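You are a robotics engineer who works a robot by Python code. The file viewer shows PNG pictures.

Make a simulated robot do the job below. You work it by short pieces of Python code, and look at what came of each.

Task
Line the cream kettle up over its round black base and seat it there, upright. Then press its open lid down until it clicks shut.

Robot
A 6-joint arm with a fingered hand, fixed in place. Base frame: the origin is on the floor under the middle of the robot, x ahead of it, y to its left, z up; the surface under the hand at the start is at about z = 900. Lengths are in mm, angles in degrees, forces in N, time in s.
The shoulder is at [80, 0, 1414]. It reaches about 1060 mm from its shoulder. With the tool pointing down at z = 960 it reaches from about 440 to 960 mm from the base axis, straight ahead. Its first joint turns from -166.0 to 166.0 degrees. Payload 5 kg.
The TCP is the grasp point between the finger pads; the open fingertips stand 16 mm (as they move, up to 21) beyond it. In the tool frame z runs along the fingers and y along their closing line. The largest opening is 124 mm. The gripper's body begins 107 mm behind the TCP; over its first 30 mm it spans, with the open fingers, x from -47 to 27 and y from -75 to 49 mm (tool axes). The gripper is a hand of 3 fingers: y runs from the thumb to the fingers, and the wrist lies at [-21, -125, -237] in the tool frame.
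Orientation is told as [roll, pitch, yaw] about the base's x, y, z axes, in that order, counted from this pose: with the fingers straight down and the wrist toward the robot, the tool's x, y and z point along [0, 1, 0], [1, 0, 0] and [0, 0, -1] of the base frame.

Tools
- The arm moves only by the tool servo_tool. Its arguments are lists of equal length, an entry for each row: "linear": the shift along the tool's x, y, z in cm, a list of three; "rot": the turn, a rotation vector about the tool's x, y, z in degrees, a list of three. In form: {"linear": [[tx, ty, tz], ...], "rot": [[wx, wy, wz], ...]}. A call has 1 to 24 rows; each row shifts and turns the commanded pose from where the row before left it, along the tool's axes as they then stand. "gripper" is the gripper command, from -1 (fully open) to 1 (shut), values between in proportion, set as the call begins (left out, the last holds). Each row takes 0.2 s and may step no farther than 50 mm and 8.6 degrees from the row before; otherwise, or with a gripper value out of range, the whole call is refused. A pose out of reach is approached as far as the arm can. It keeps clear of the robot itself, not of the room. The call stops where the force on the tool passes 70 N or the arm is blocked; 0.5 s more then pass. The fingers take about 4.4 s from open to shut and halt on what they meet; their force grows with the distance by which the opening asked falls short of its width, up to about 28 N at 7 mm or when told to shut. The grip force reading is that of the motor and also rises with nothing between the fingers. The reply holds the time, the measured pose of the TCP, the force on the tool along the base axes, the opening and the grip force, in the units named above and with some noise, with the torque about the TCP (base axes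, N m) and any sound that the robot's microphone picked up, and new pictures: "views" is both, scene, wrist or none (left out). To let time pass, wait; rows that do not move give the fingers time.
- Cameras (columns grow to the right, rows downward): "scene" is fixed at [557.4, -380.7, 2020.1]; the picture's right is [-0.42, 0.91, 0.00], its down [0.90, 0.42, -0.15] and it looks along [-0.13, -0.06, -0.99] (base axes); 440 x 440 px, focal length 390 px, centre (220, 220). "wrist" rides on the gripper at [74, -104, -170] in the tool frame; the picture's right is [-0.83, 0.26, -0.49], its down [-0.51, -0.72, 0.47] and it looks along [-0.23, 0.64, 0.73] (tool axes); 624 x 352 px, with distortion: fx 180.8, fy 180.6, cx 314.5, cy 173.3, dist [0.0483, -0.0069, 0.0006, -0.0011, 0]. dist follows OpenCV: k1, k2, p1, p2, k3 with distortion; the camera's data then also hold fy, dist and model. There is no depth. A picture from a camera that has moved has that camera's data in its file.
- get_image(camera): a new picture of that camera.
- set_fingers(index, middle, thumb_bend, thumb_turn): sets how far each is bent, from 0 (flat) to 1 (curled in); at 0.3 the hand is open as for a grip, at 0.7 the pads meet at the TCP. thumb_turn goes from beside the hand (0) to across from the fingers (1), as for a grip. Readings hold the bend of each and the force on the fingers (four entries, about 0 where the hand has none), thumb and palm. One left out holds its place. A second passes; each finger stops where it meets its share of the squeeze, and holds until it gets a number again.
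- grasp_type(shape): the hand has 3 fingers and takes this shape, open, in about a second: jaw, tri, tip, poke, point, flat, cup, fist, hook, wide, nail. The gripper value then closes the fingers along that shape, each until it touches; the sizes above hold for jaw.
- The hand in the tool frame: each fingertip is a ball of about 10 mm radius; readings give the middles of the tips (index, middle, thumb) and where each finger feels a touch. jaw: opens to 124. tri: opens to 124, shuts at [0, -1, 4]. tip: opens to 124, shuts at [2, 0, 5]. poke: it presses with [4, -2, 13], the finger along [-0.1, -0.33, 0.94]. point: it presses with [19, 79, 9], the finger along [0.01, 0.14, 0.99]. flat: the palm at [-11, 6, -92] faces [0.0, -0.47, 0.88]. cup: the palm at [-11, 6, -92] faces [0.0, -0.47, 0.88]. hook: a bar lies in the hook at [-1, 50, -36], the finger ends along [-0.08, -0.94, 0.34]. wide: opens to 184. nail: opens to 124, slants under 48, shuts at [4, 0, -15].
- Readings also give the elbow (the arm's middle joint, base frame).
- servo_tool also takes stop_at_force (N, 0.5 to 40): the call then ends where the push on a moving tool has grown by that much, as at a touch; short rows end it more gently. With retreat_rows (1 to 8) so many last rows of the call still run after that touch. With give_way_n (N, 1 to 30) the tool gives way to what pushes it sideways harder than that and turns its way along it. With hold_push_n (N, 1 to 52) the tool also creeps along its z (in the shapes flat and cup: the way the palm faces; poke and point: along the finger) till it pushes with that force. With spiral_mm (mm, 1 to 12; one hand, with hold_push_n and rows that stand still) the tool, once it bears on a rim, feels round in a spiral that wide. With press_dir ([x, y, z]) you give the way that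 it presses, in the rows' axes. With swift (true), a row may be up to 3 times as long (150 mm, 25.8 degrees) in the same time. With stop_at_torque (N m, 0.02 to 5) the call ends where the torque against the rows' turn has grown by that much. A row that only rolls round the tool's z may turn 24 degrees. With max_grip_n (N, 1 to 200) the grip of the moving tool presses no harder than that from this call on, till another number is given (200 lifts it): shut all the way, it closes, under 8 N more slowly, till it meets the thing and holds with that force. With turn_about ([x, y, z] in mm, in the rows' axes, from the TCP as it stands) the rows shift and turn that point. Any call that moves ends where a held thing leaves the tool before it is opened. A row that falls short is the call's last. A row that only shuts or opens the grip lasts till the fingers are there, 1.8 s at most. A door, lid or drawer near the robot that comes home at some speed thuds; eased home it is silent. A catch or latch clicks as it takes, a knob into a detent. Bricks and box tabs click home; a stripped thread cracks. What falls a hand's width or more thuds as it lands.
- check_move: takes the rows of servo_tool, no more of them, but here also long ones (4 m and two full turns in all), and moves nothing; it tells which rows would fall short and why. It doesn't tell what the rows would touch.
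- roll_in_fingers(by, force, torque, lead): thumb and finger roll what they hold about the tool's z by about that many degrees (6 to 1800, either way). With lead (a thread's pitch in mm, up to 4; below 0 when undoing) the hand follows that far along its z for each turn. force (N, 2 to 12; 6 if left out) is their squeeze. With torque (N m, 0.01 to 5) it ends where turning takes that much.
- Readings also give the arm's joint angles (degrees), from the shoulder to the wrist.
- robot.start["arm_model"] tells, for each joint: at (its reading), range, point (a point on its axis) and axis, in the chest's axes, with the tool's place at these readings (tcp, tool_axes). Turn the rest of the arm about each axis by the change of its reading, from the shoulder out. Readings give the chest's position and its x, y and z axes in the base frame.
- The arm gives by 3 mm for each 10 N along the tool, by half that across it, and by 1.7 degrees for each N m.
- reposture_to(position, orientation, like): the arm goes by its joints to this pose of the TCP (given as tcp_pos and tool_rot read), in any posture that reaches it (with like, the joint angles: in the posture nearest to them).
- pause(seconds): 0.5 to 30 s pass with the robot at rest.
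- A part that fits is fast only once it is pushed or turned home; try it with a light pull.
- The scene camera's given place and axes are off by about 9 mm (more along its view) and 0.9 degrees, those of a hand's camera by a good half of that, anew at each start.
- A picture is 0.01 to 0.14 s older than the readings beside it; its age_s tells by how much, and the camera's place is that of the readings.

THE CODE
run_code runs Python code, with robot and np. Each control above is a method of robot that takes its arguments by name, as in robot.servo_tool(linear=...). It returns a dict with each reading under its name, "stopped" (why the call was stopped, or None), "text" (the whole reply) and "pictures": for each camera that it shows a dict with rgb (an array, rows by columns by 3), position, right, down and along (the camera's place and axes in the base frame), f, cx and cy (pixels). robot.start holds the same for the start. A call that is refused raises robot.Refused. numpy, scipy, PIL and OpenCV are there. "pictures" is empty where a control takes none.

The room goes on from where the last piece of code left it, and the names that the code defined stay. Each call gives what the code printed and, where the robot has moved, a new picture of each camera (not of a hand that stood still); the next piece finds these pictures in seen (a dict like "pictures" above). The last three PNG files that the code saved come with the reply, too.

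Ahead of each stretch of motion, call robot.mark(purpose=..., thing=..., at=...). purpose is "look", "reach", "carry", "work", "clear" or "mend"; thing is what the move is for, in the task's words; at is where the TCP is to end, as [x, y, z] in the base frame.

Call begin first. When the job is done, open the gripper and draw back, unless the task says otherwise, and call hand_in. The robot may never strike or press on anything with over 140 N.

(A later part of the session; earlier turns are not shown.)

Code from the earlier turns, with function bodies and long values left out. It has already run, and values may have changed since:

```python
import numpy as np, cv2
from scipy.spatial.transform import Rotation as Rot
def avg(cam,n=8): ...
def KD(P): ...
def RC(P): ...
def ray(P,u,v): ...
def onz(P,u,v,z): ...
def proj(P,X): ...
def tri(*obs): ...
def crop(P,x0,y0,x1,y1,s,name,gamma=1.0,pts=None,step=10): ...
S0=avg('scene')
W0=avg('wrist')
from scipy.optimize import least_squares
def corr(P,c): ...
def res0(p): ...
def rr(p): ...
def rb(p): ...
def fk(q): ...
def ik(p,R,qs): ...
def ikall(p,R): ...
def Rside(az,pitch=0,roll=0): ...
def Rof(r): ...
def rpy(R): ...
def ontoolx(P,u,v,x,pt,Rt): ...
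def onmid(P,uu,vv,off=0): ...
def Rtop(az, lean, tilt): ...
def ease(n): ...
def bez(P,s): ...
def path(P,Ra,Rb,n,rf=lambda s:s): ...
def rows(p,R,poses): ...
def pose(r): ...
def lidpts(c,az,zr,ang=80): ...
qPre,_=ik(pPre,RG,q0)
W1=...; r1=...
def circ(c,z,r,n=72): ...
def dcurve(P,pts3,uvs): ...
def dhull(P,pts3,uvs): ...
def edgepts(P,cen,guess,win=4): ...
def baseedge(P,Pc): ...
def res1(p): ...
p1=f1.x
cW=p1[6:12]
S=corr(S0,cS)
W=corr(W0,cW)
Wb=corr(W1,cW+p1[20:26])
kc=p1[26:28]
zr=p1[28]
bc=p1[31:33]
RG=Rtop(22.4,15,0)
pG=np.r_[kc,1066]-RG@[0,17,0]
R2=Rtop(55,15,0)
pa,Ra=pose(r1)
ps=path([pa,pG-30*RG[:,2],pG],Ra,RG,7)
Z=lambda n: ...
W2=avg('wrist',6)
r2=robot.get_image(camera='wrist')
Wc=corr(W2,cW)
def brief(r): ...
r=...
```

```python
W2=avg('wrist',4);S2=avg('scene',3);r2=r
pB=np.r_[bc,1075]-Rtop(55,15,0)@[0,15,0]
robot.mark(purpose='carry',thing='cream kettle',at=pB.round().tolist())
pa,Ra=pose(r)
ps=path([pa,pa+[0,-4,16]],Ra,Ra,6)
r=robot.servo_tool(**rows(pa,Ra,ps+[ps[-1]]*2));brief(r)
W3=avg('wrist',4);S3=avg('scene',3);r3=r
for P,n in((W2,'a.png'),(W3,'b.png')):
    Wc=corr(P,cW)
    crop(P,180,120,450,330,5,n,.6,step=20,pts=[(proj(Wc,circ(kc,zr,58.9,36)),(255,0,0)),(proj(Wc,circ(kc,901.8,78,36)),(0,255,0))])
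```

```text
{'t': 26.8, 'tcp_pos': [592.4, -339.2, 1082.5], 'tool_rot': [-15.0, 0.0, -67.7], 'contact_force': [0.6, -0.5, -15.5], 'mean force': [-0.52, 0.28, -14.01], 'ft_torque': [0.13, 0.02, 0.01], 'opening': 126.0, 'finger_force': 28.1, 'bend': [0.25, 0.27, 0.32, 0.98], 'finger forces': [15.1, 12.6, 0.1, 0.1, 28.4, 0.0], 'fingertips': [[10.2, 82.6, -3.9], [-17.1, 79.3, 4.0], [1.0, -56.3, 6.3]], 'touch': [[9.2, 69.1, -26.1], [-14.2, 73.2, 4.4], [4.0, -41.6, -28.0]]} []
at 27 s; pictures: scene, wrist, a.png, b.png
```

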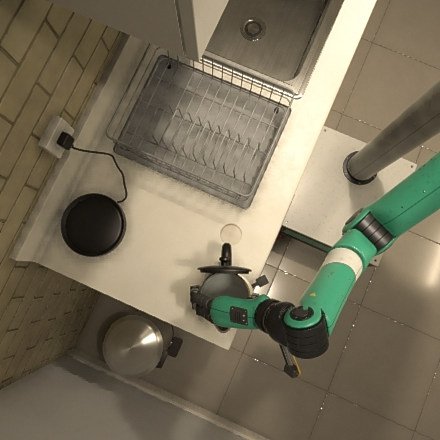

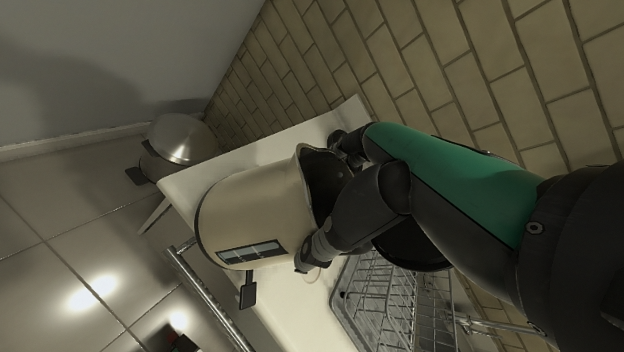

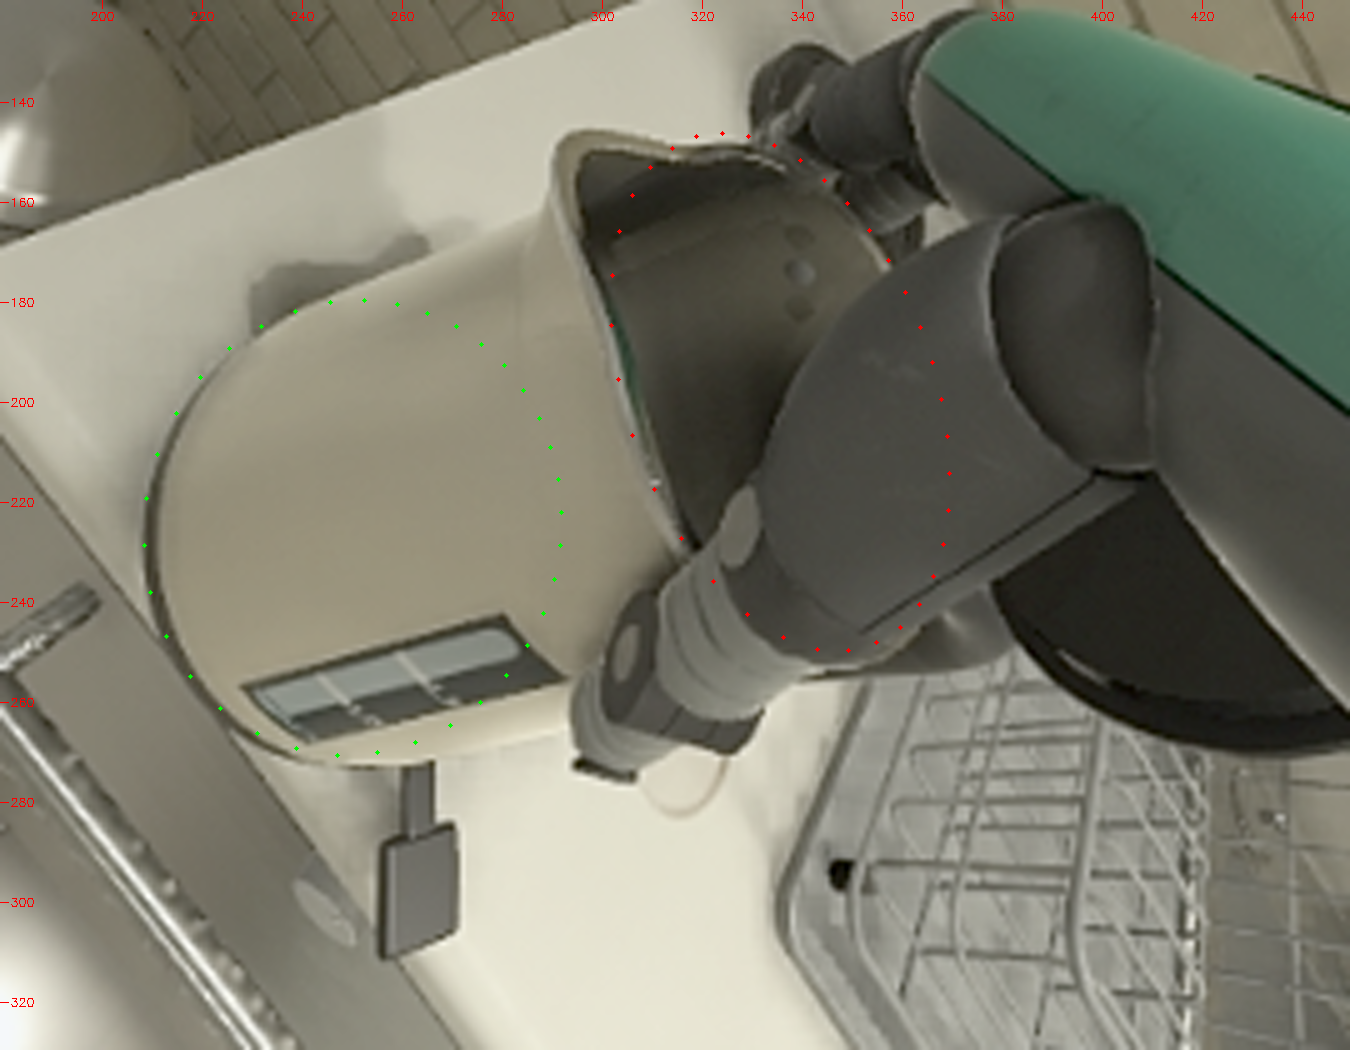

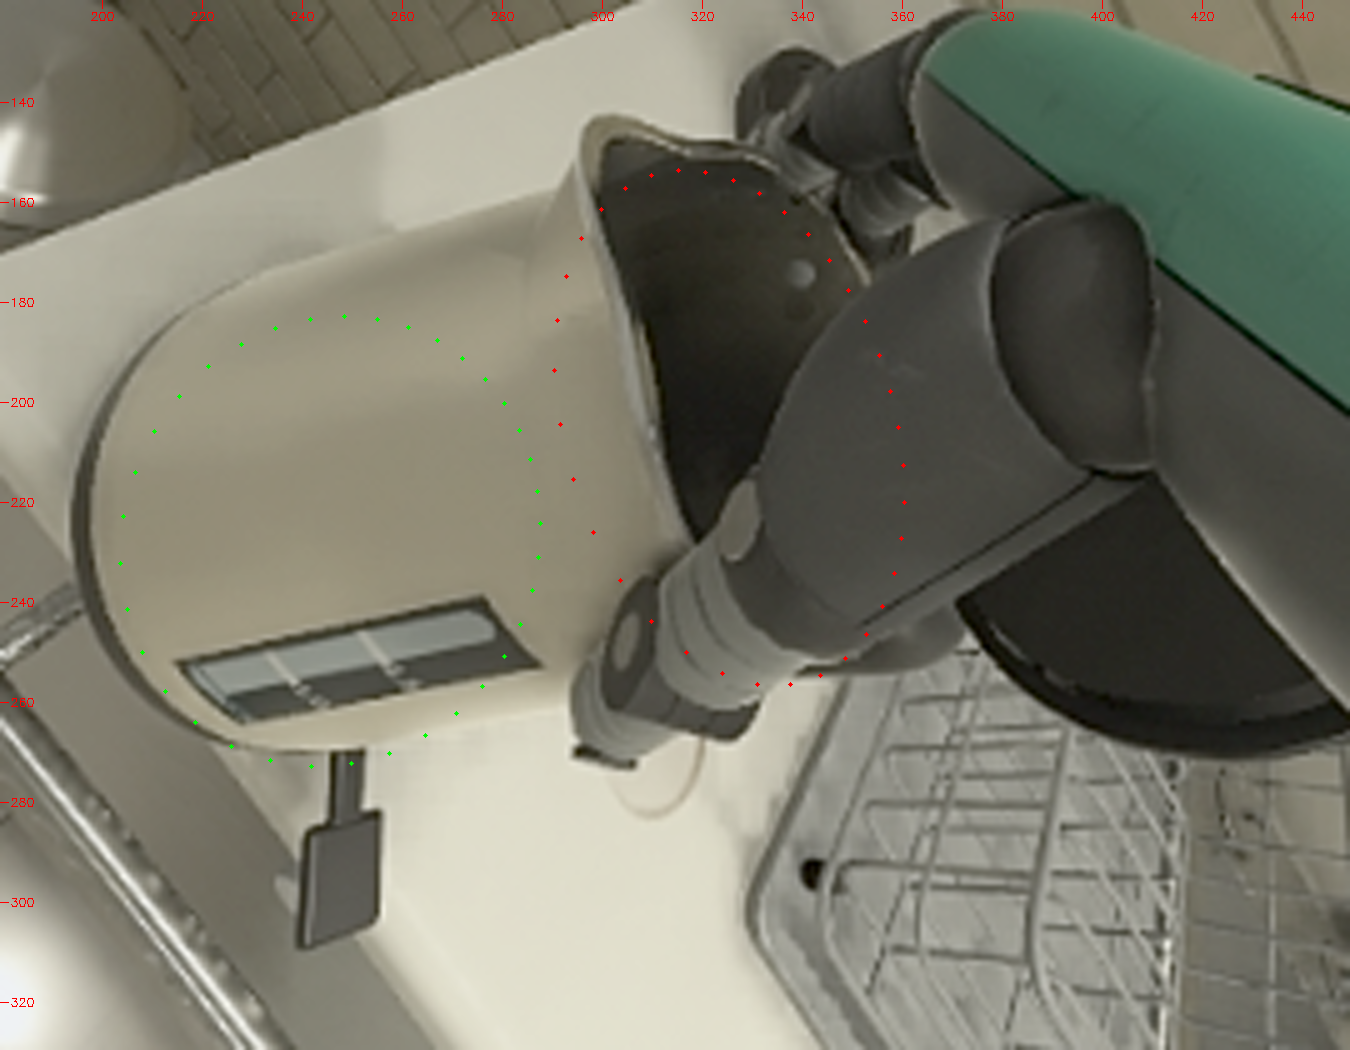

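```python
zc=p1[18];K0=np.r_[kc,zc];RK0=Rot.from_euler('z',22.4,degrees=True).as_matrix()
pz=np.array([1,30,62,100,124,144,167,192.8]);pr=np.array([78,78,75.7,70.8,67.3,64.8,62.2,58.9])
def onbody(P,u,v):
    o,d=ray(P,u,v);t=np.arange(50,500,.1);X=(o+t[:,None]*d-K0)@RK0;i=np.argmax(np.linalg.norm(X[:,:2],axis=1)<np.interp(X[:,2],pz,pr)+1);return X[i]
Wq=corr(dict(W2,position=np.array(W2['position'])),cW)
FK=np.array([onbody(Wb,*uv) for uv in[(206.3,281),(256,266.2),(268.3,277.3),(219.5,291.4)]]+[(p1[36:39]-K0)@RK0]);print(FK.round(1))
BODY=np.vstack([circ([0,0],z,r_) for z,r_ in zip(pz,pr)])
def kpose(x): return x[:3],Rot.from_euler('xyz',x[3:6],degrees=True).as_matrix()
def fitk(P,feat,foot,side,rim,x0):
    def rs(x):
        t,R=kpose(x);T=lambda X:X@R.T+t
        return np.r_[(proj(P,T(FK))-feat).ravel(),dcurve(P,T(circ([0,0],1,78)),foot),dhull(P,T(BODY),side)*.5,dcurve(P,T(circ([0,0],192.8,58.9)),rim)]
    f=least_squares(rs,x0,loss='soft_l1');return f.x,f.fun
x3,e=fitk(corr(W3,cW),[(214.7,251.6),(276.2,238.2),(288.2,252),(228.2,263.6),(248,294.8)],[(193.8,224),(195.5,209),(200.5,197),(208,187),(216,180.5),(195.5,238),(201,250),(210,260),(222,267)],[(240,171),(260,165.3),(285,158),(255,268.3),(275,264.7),(292,261)],[(327,147.5),(338,153),(346,161.5),(353,173)],np.r_[K0,0,0,22.4])
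print(x3.round(1),e.round(1));t,R=kpose(x3);print('lowest',(circ([0,0],0,78)@R.T+t)[:,2].min())
r=robot.pause(seconds=0.5);brief(r)
W4=avg('wrist',2);crop(W4,180,120,450,330,5,'b.png',.6,step=20,pts=[(proj(corr(W3,cW),np.r_[FK,circ([0,0],1,78,36),circ([0,0],192.8,58.9,36)]@R.T+t),(255,0,0))])
```

```text
[[ 28.9  72.8  38.7]
 [ 23.8  61.3 144.1]
 [  3.   65.7 144.1]
 [  4.5  78.2  38.7]
 [-55.9  96.9  22.2]]
[ 618.1 -342.1  912.     2.1   -6.9   21.2] [ 0.2 -0.6  0.2  0.2  0.   0.1 -0.2 -0.   0.1  0.  -0.5  0.   0.2  0.4  0.5 -0.1 -0.1 -0.1  0.4 -0.5 -0.7 -0.4  0.1 -0.2 -0.4 -0.2 -0.1  0.2  0.3]
lowest 902.197514065495
{'t': 27.3, 'tcp_pos': [592.3, -339.4, 1082.4], 'tool_rot': [-15.0, -0.1, -67.7], 'contact_force': [-0.3, -0.7, -14.8], 'mean force': [0.19, 0.05, -14.41], 'ft_torque': [0.15, 0.0, 0.01], 'opening': 125.5, 'finger_force': 27.9, 'bend': [0.25, 0.27, 0.32, 0.98], 'finger forces': [15.1, 13.1, 0.0, 0.1, 28.1, 0.0], 'fingertips': [[10.4, 83.2, -3.1], [-17.1, 79.3, 4.0], [1.0, -56.3, 6.3]], 'touch': [[10.0, 68.9, -25.8], [-12.9, 72.7, 4.0], [4.3, -42.4, -27.8]]} []
at 27 s; pictures: scene, wrist, b.png
```

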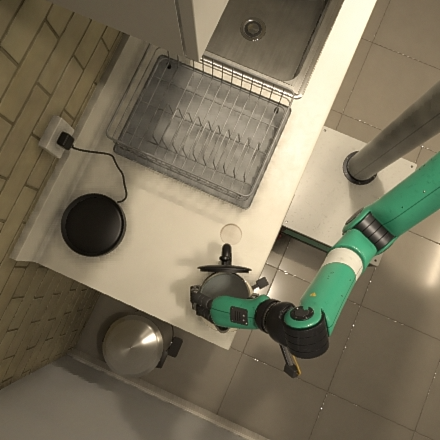

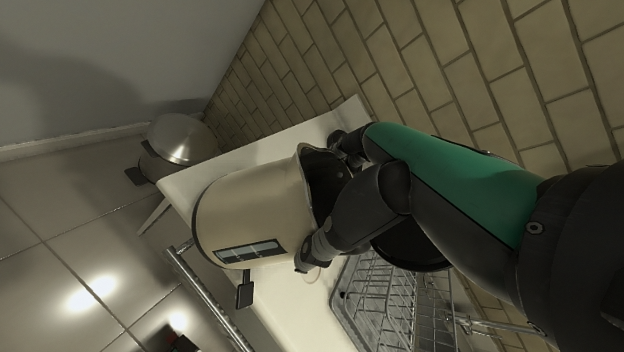

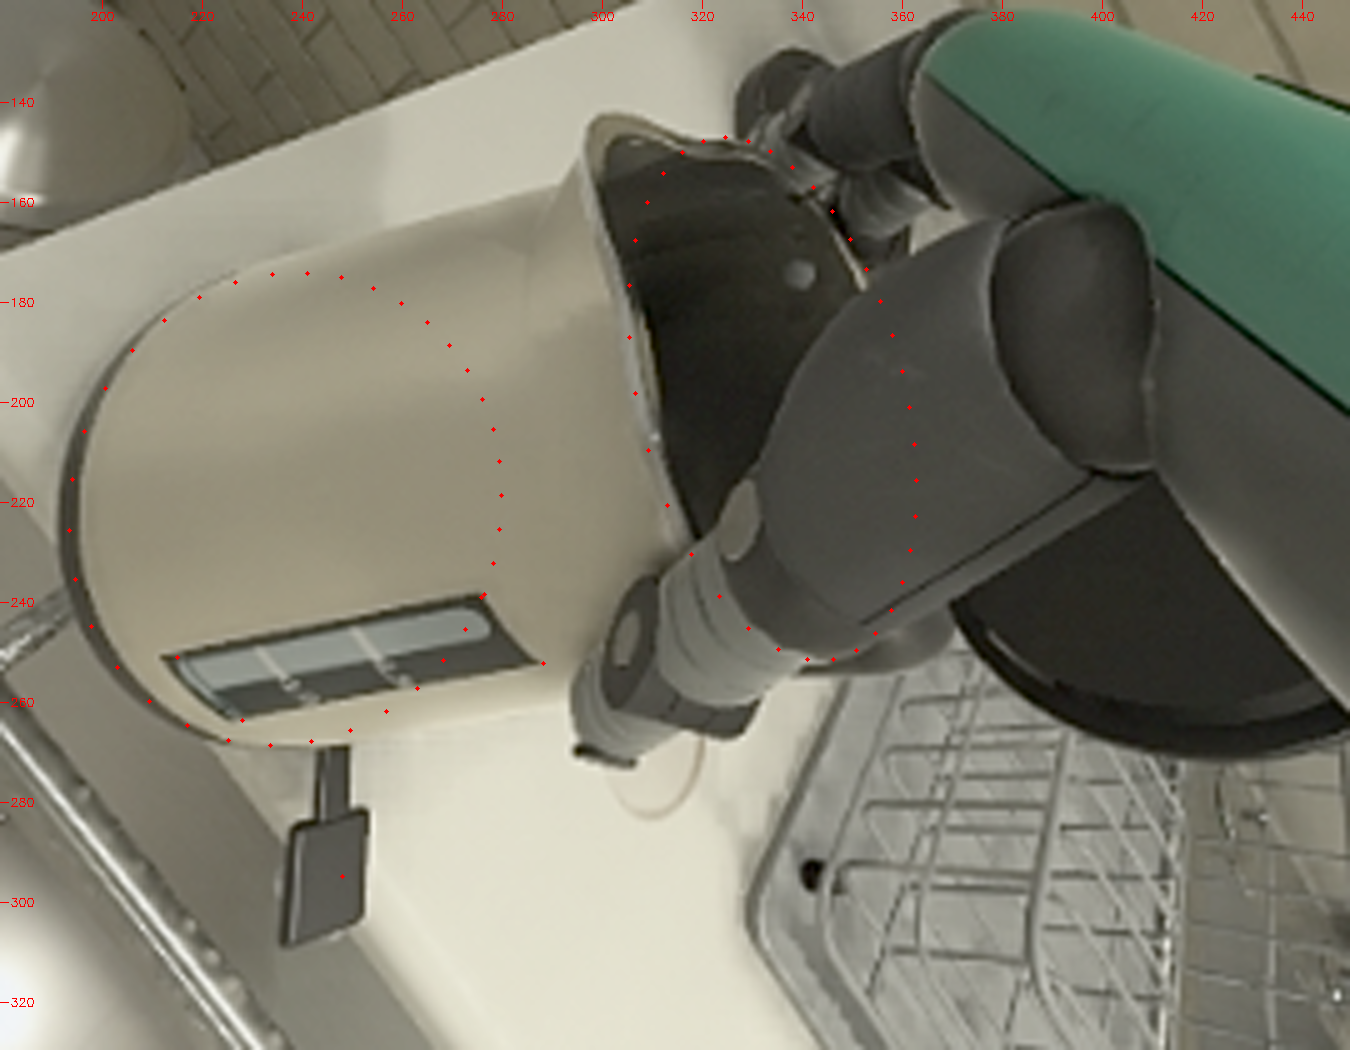

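```python
print('upstand foot',onz(S,35,261,zc).round(),onz(W,374,279.5,zc).round(),onz(W,374,345,zc).round())
print('upstand top',tri((S,15,259.5),(W,396.5,278),(Wb,334.5,113.3)))
print('wall',tri((S,10,258),(W,401,280),(Wb,337.5,114.5)))
pa,Ra=pose(r);t,R=kpose(x3);PV=np.array([5,0,178.]);pvT=Ra.T@(t+R@PV-pa);print('pivot in tool',pvT)
def Rz(a): return Rot.from_euler('z',a,degrees=True).as_matrix()
def Ry(a): return Rot.from_euler('y',a,degrees=True).as_matrix()
for az in (24,28,32,36):
    RT=Rtop(az,15,2);RKf=Rz(az-1.2);E=np.r_[bc,zc+12]+RKf@[-78,0,0]
    out=[]
    for th,hh in((11,28),(11,0),(0,0),(0,-6)):
        p=E+[0,0,hh]+RKf@Ry(-th)@(PV+[78,0,0])-RT@pvT;q,e=ik(p,RT,[55,60,45,-10,-60,0]);out.append((p.round().tolist(),round(q[2]),round(e,1)))
    print(az,out,'handle',(E+RKf@Ry(-13)@[-55,-11,160]).round())
```

```text
upstand foot [ 735. -874.  901.] [ 737. -881.  901.] [ 568. -890.  901.]
upstand top (array([ 736.3, -878.2, 1000.9]), [0.6, 0.7, 0.1])
wall (array([ 732.6, -888.2, 1007.3]), [3.7, 2.6, 6.2])
pivot in tool [ 4.3540962  18.63335326 -8.14782901]
24 [([534.0, -765.0, 1124.0], 38, np.float64(0.0)), ([534.0, -765.0, 1096.0], 36, np.float64(0.0)), ([567.0, -751.0, 1083.0], 28, np.float64(0.0)), ([567.0, -751.0, 1077.0], 27, np.float64(0.0))] handle [ 425. -842. 1056.]
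28 [([534.0, -767.0, 1124.0], 39, np.float64(0.0)), ([534.0, -767.0, 1096.0], 37, np.float64(0.0)), ([566.0, -751.0, 1083.0], 32, np.float64(0.0)), ([566.0, -751.0, 1077.0], 31, np.float64(0.0))] handle [ 431. -852. 1056.]
32 [([534.0, -770.0, 1124.0], 39, np.float64(0.0)), ([534.0, -770.0, 1096.0], 38, np.float64(0.0)), ([565.0, -752.0, 1083.0], 35, np.float64(0.0)), ([565.0, -752.0, 1077.0], 35, np.float64(0.0))] handle [ 437. -862. 1056.]
36 [([535.0, -773.0, 1124.0], 39, np.float64(0.0)), ([535.0, -773.0, 1096.0], 38, np.float64(0.0)), ([564.0, -753.0, 1083.0], 37, np.float64(0.0)), ([564.0, -753.0, 1077.0], 37, np.float64(0.0))] handle [ 444. -872. 1056.]
at 27 s; pictures: none, as the robot has not moved
```

```python
def ony(P,u,v,y):
    o,d=ray(P,u,v);return (o+d*(y-o[1])/d[1]).round()
for uv in[(57,116),(74,130),(58,158),(38,143)]: print('plate',ony(S,*uv,-882))
print('cord on counter',onz(S,111,154,905).round(),onz(S,126,193,905).round())
for y in(-870,-860,-850,-840,-830): print(y,'plug',ony(S,58,141,y),ony(S,73,138,y),ony(S,68,149,y),ony(S,73,147,y))
crop(S0,30,105,140,215,10,'a.png',.6)
crop(W4,300,60,480,240,6,'b.png',.6,step=20)
```

```text
plate [ 376. -882. 1131.]
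plate [ 371. -882. 1029.]
plate [ 456. -882. 1036.]
plate [ 455. -882. 1149.]
cord on counter [ 369. -814.  905.] [ 456. -724.  905.]
-870 plug [ 425. -870. 1097.] [ 393. -870. 1038.] [ 424. -870. 1035.] [ 412. -870. 1016.]
-860 plug [ 428. -860. 1116.] [ 397. -860. 1058.] [ 427. -860. 1055.] [ 415. -860. 1036.]
-850 plug [ 430. -850. 1135.] [ 400. -850. 1078.] [ 430. -850. 1075.] [ 418. -850. 1057.]
-840 plug [ 433. -840. 1154.] [ 404. -840. 1098.] [ 433. -840. 1095.] [ 421. -840. 1077.]
-830 plug [ 436. -830. 1172.] [ 407. -830. 1118.] [ 435. -830. 1115.] [ 424. -830. 1098.]
at 27 s; pictures: a.png, b.png
```

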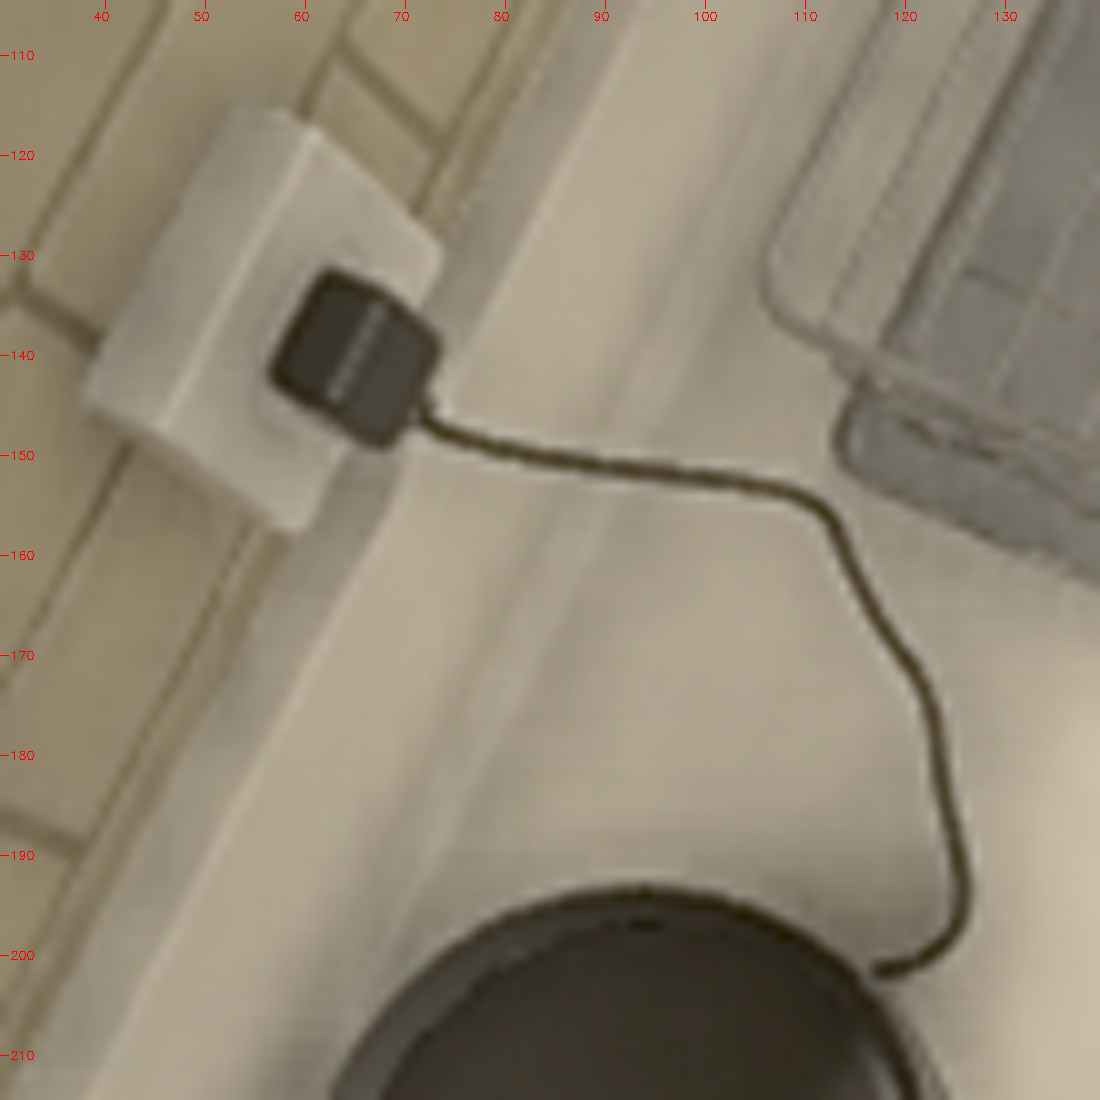

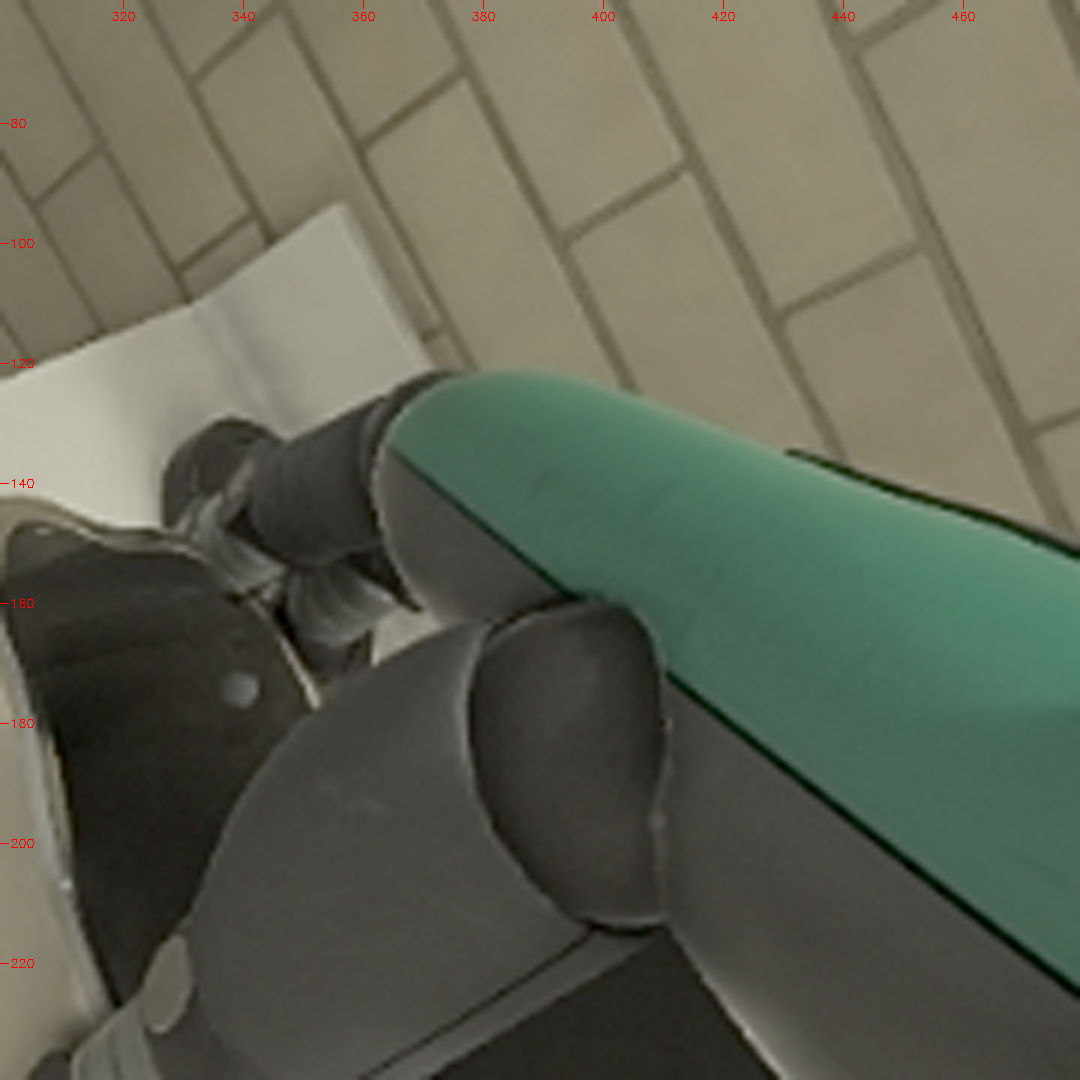

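```python
az=21;RT=Rtop(az,15,3);RKf=Rz(az-1.2);E=np.r_[bc,zc+12]+RKf@[-78,0,0]
pFin=E+RKf@(PV+[78,0,0])-RT@pvT
pH=E+[10,14,30]+RKf@Ry(-11)@(PV+[78,0,0])-RT@pvT
print(pH,pFin,ik(pFin+[4,-4,-4],RT,[55,60,45,-10,-60,0]))
pa,Ra=pose(r)
ps=path([pa,pa+[0,-15,50],(pa+pH)/2+[0,0,28],pH+[0,60,6],pH],Ra,RT,22)
c=robot.check_move(**rows(pa,Ra,ps+[(pFin+[4,-4,-4],RT)]));print(c['text'])
if 'every row' in c['text']:
    robot.mark(purpose='carry',thing='cream kettle',at=pFin.round().tolist())
    r=robot.servo_tool(**rows(pa,Ra,ps));brief(r)
    W5=avg('wrist',4);S5=avg('scene',4);r5=r
    Wc=corr(W5,cW)
    crop(W5,160,120,400,330,6,'b.png',.6,step=10,pts=[(proj(Wc,circ(bc,zc,89.1,36)),(255,0,0)),(proj(Wc,circ(bc,zc+18,89.1,36)),(0,255,0))])
    crop(S5,10,110,190,290,7,'a.png',.6)
```

```text
[ 544.44416831 -748.47262558 1125.65553911] [ 567.83503413 -750.45117417 1083.08875384] (array([ 51.88747672,  73.99885423,  17.49556554, -27.16799746, -57.80136587,  20.06275083]), np.float64(4.137285593956778e-13))
every row is in reach
fingertips at the last pose, as now bent (base frame): [[613.0, -827.0, 1084.0], [585.0, -834.0, 1084.0], [552.0, -702.0, 1071.0]]
{'t': 32.6, 'tcp_pos': [544.2, -748.0, 1126.1], 'tool_rot': [-15.2, -2.9, -68.8], 'contact_force': [-0.7, 0.7, -14.8], 'ft_torque': [0.17, 0.1, 0.01], 'opening': 125.3, 'finger_force': 26.7, 'bend': [0.25, 0.27, 0.32, 0.98], 'finger forces': [14.0, 13.0, 0.0, 0.0, 27.3, 0.1], 'fingertips': [[10.3, 82.3, -2.1], [-18.0, 77.9, 3.9], [1.0, -55.9, 5.9]], 'touch': [[9.8, 69.4, -24.3], [-14.8, 72.2, 3.6], [3.4, -42.4, -25.5]]} []
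at 33 s; pictures: scene, wrist, b.png, a.png
```

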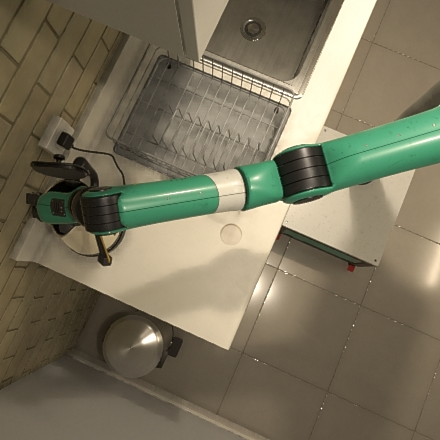

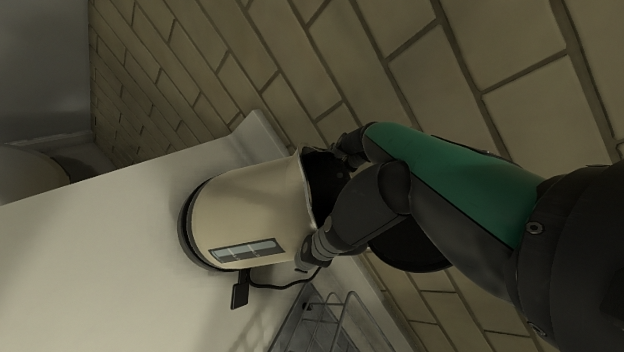

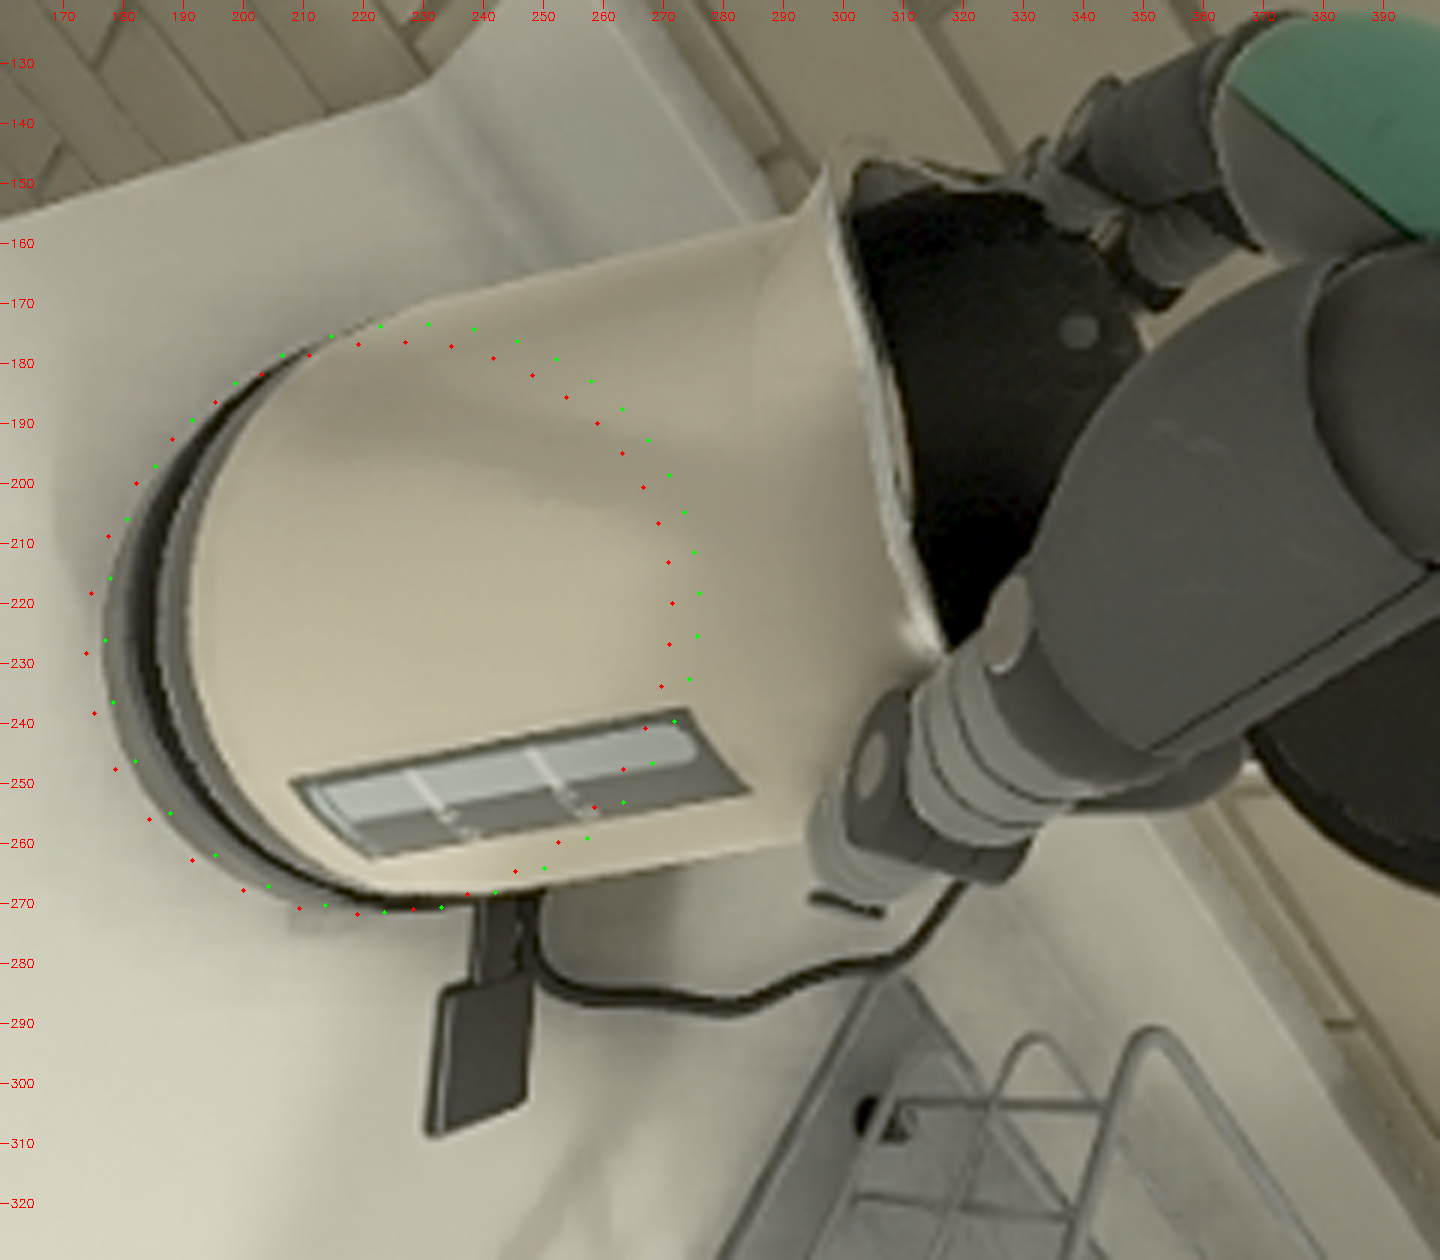

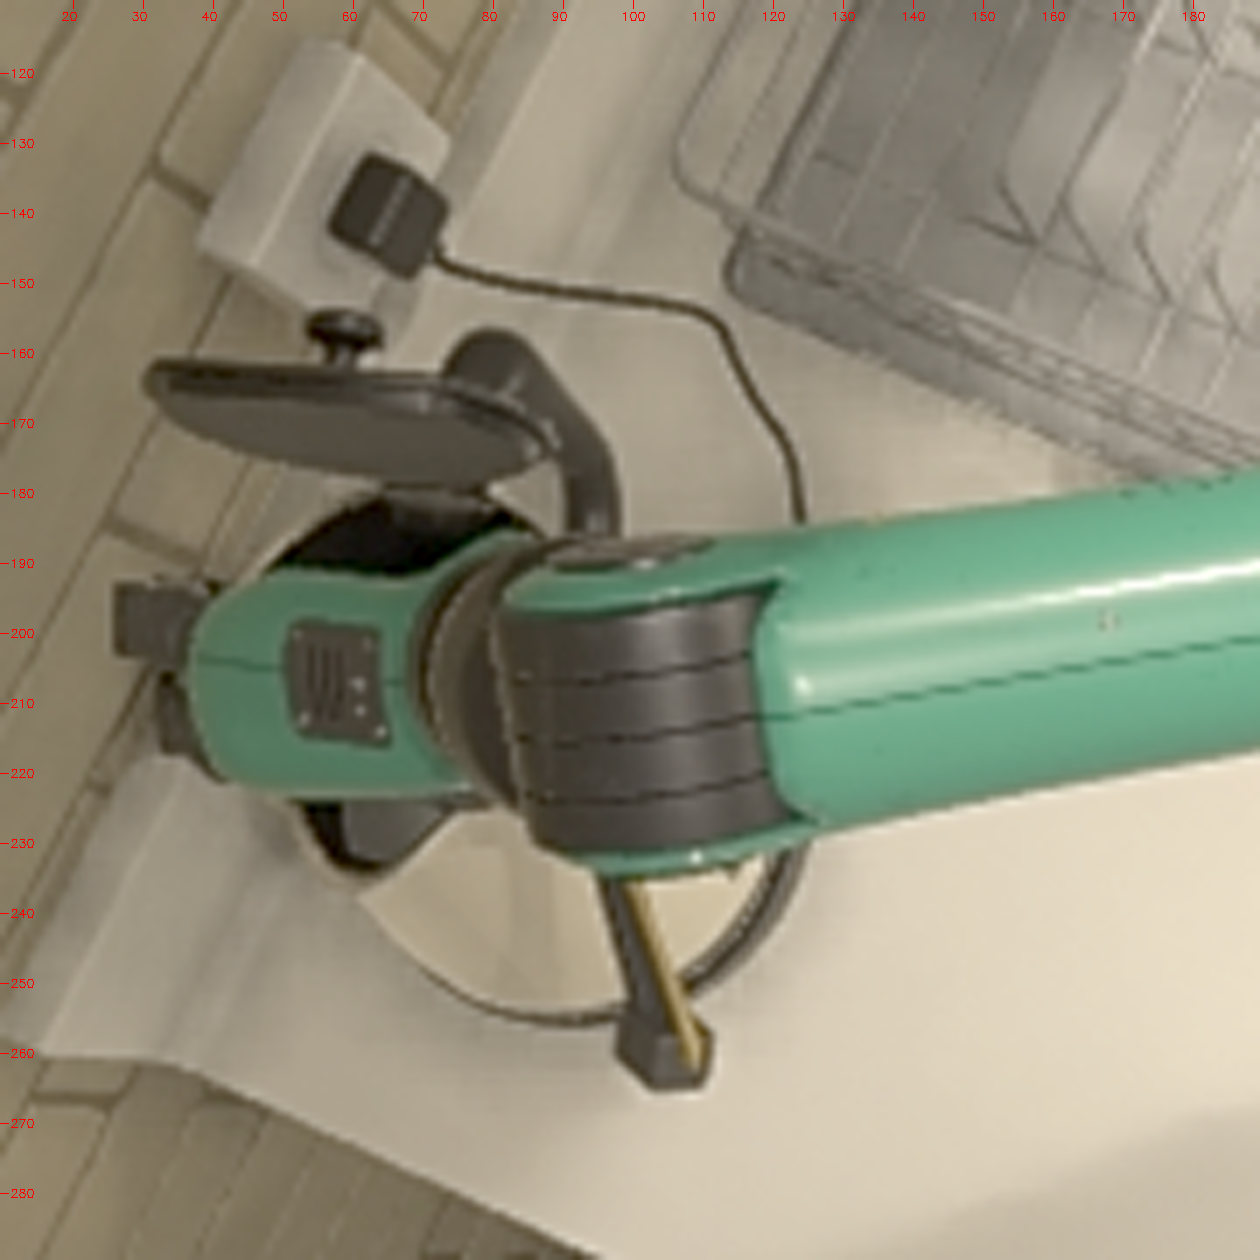

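```python
W5=avg('wrist',10)
crop(W5,168,165,258,280,12,'b.png',.55,step=10)
crop(W5,190,95,330,175,10,'a.png',.7,step=10)
crop(W0,305,280,380,352,14,'c.png',.45,step=10)
```

```text
at 33 s; pictures: b.png, a.png, c.png
```

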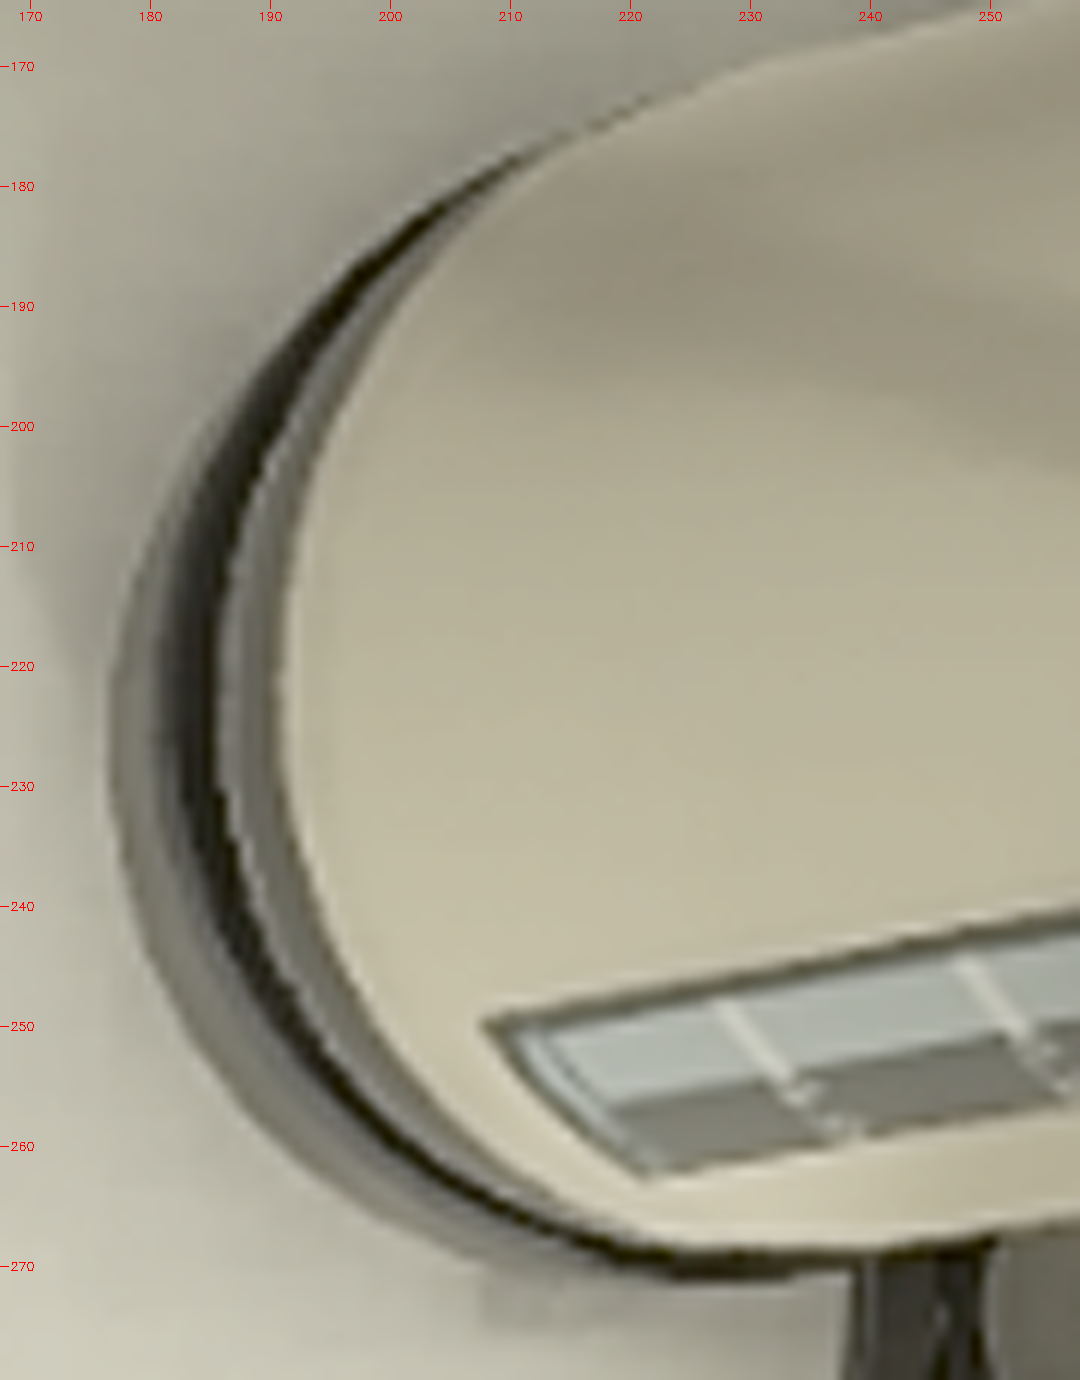

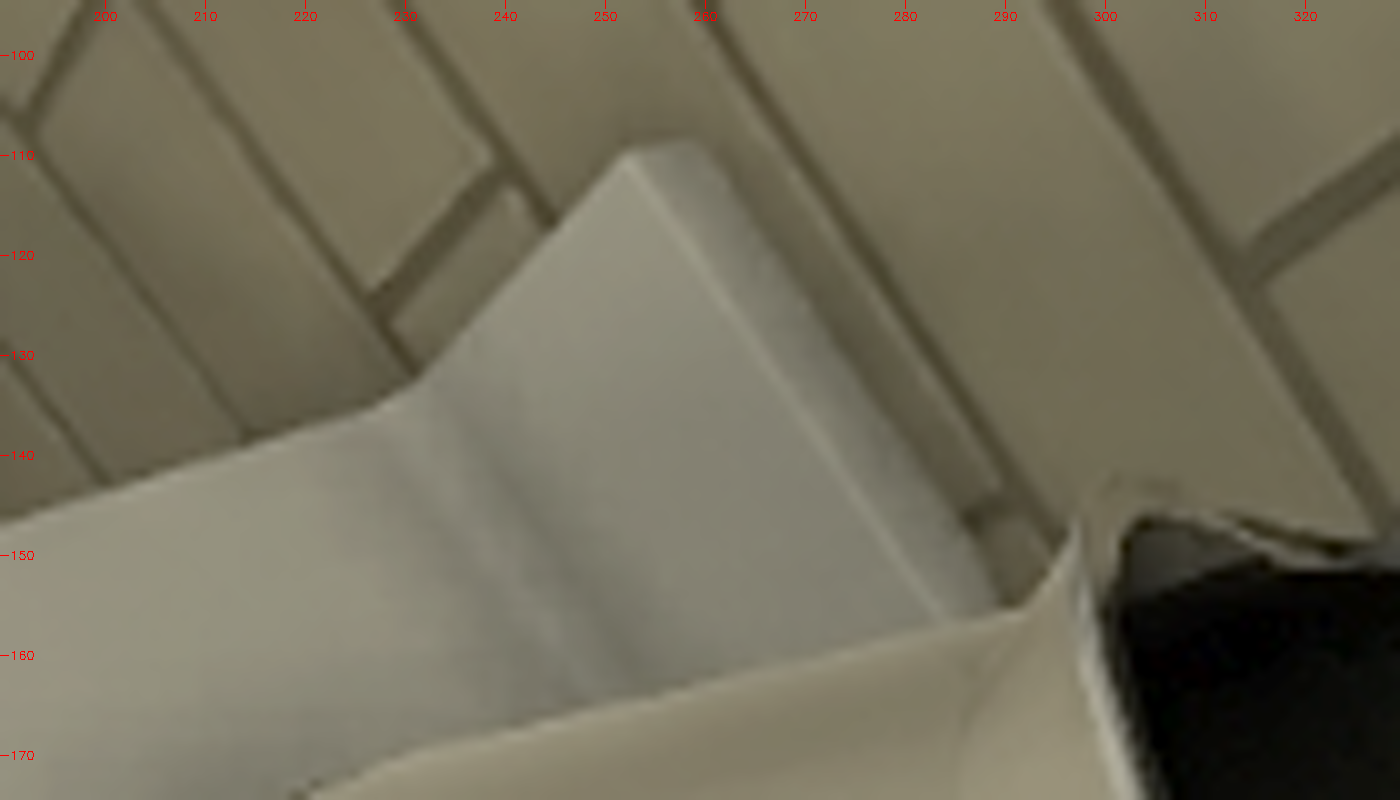

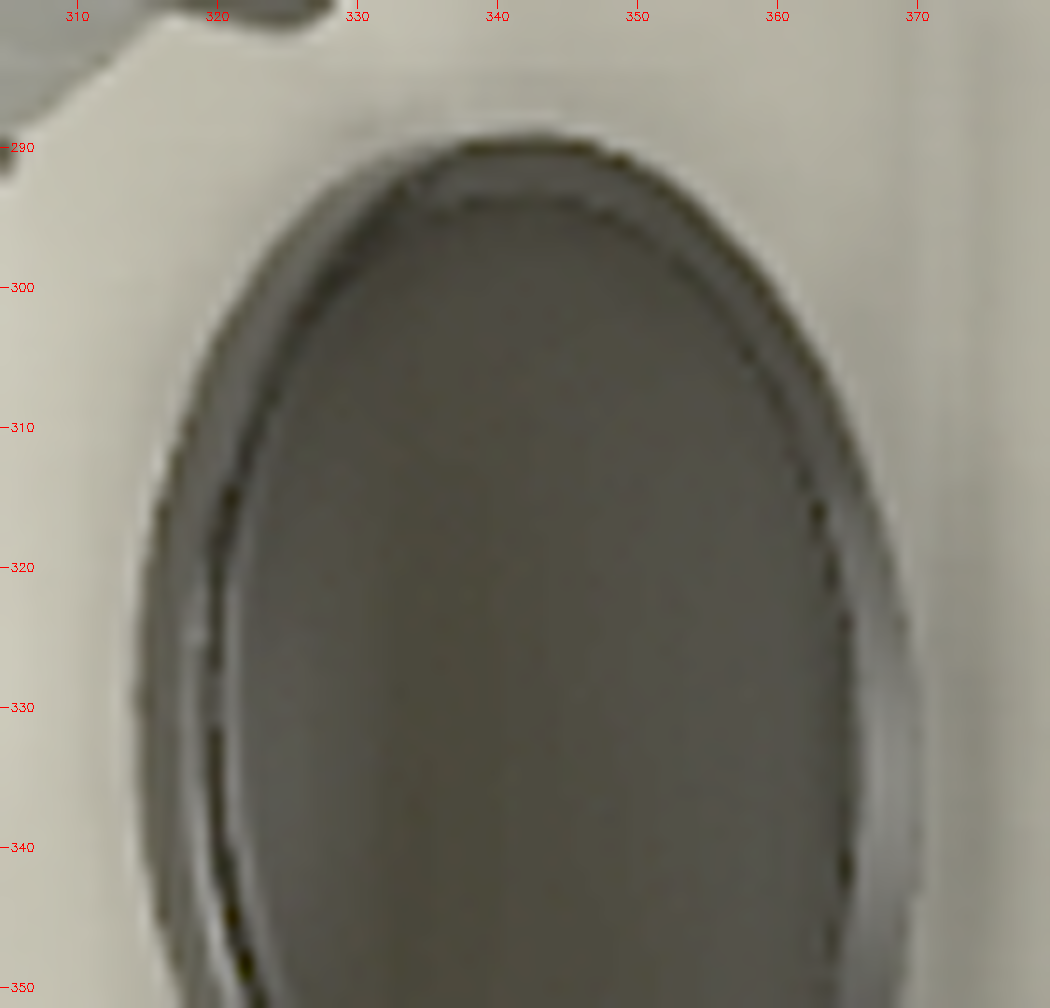

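```python
eW5=[(210,177),(204,180.7),(197,186.2),(190,193.5),(183,203),(178.5,213),(176.4,224),(177.2,235),(180.5,245),(187,255.5),(195,263),(205,269),(226,271.3),(233,271)]
def res2(p):
    r=list(res1(p[:39]));Wd=corr(W5,p[6:12]+p[39:45]);r+=list(p[39:45]/[1,1,1,.15,.15,.15])
    bx,by,br,bh,br2=p[31:36];zc=p[18]
    r+=list(dhull(Wd,np.r_[circ([bx,by],zc,br),circ([bx,by],zc+bh,br2)],eW5)/.5)
    for uv in[(190,147),(210,140.5),(160,156)]: r.append(((Rz(p[19]).T@onz(Wd,*uv,zc))[0]-p[16])/1.5)
    for C,uv in((corr(S0,p[:6]),(15,259.5)),(corr(W0,p[6:12]),(396.5,278)),(corr(W1,p[6:12]+p[20:26]),(334.5,113.3)),(Wd,(252.3,109.5))): r+=list((proj(C,p[45:48])[0]-uv)/.8)
    return np.array(r)
f2=least_squares(res2,np.r_[p1,np.zeros(6),736,-878,1001],loss='soft_l1');p2=f2.x;print(p2.round(2),f2.cost,f2.fun[-31:].round(1))
print(np.sqrt(np.diag(np.linalg.inv(f2.jac.T@f2.jac))).round(1))
cS=p2[:6];cW=p2[6:12];S=corr(S0,cS);W=corr(W0,cW);Wb=corr(W1,cW+p2[20:26]);Wd=corr(W5,cW+p2[39:45])
kc=p2[26:28];zr=p2[28];bc=p2[31:33];zc=p2[18];K0=np.r_[kc,zc];HK=zr-zc;RF=p2[30];RR=p2[29];bh=p2[34]
pz=np.array([1,30,62,100,124,144,167,192.8])*HK/192.8;pr=np.array([78,78,75.7,70.8,67.3,64.8,62.2,58.9]);pr=pr*np.interp(pz,[0,HK],[RF/78,RR/58.9])
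FK=np.array([onbody(Wb,*uv) for uv in[(206.3,281),(256,266.2),(268.3,277.3),(219.5,291.4)]]+[(p2[36:39]-K0)@RK0])
BODY=np.vstack([circ([0,0],z,r_) for z,r_ in zip(pz,pr)])
def fitk(P,feat,foot,side,rim,x0):
    def rs(x):
        t,R=kpose(x);T=lambda X:X@R.T+t
        return np.r_[(proj(P,T(FK))-feat).ravel(),dcurve(P,T(circ([0,0],1,RF)),foot),dhull(P,T(BODY),side)*.5,dcurve(P,T(circ([0,0],HK,RR)),rim)]
    f=least_squares(rs,x0,loss='soft_l1');return f.x,f.fun
x5,e=fitk(Wd,[(207,249.5),(274,237.2),(285.2,251.2),(221.2,262.8),(240,293.7)],[(185.4,222),(186.6,211),(189.5,202),(194,193.5),(201,185.3),(186.3,233),(189.7,243),(196,253),(204,261),(213,266.3)],[(232,169.3),(250,164.7),(280,157.7),(250,267.5),(270,263.7),(290,260.3)],[(327,149.5),(345,161),(351,175)],np.r_[bc,950,0,-11,20])
print(x5.round(1),e.round(1));t,R=kpose(x5);F=circ([0,0],0,RF)@R.T+t;print('lowest',F[F[:,2].argmin()])
# floor of the dish
fl=[(S,[(65.3,224),(94,196.8),(93,252),(72,207),(72,243)]),(W,[(342,293.3),(353,298),(363,315),(365.8,332),(365,345)]),(Wb,[(339,179),(331,158)])]
h=least_squares(lambda p:np.concatenate([dcurve(C,circ(bc,p[0],p[1]),L) for C,L in fl]),[910,79]);print('dish floor',h.x,h.fun.round(1))
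```

```text
[  -3.44   -0.6    13.69   -0.66    0.21    1.15   -2.02   -0.44   -4.16   -0.14    0.17   -0.36  411.19 -125.49  451.86 1176.36  735.6  -279.98  899.98
   -0.05    0.01    0.24    0.34   -0.05    0.04    0.06  597.85 -351.5  1093.33   59.1    78.28  574.27 -768.15   89.2    18.36   89.89  508.82 -283.01
  921.78   -0.54    0.03   -0.04   -0.     -0.07    0.    735.45 -880.28 1000.66] 40.423737842854834 [-0.5  0.  -0.  -0.  -0.5  0.   1.4  0.3 -0.3 -0.3 -0.2  0.1  0.3 -0.  -0.5 -0.5 -0.1  1.3 -0.1  0.3 -0.2  0.1  0.  -0.1  0.2  0.1  0.4  0.1 -0.  -0.2  0. ]
[2.9 2.9 3.8 0.2 0.2 0.2 1.4 1.3 1.7 0.2 0.2 0.1 3.7 3.5 1.5 4.7 1.9 2.2 2.3 0.2 0.7 0.7 0.7 0.1 0.1 0.1 1.  1.1 1.6 0.4 0.9 1.5 1.8 0.8 1.6 0.6 1.5 1.3 3.1
 1.1 0.9 1.  0.1 0.2 0.1 2.3 3.7 3.7]
[ 580.  -752.2  956.4    0.    -9.9   20. ] [ 0.9 -0.   0.2  0.2  0.1  0.3 -0.3 -0.2 -0.1  1.1  0.   0.1  0.1  0.  -0.2  0.1 -0.1 -0.2  0.2  0.8 -0.4 -0.6 -0.4 -0.  -0.5 -0.4 -1.5  1.8  0.6]
lowest [ 507.59087138 -778.57323289  942.91938154]
dish floor [911.74552618  79.02560919] [-0.   0.3 -0.5  0.4 -0.5 -0.2  0.3  0.4  0.4  0.6 -0.9 -1.1]
at 33 s; pictures: none, as the robot has not moved
```

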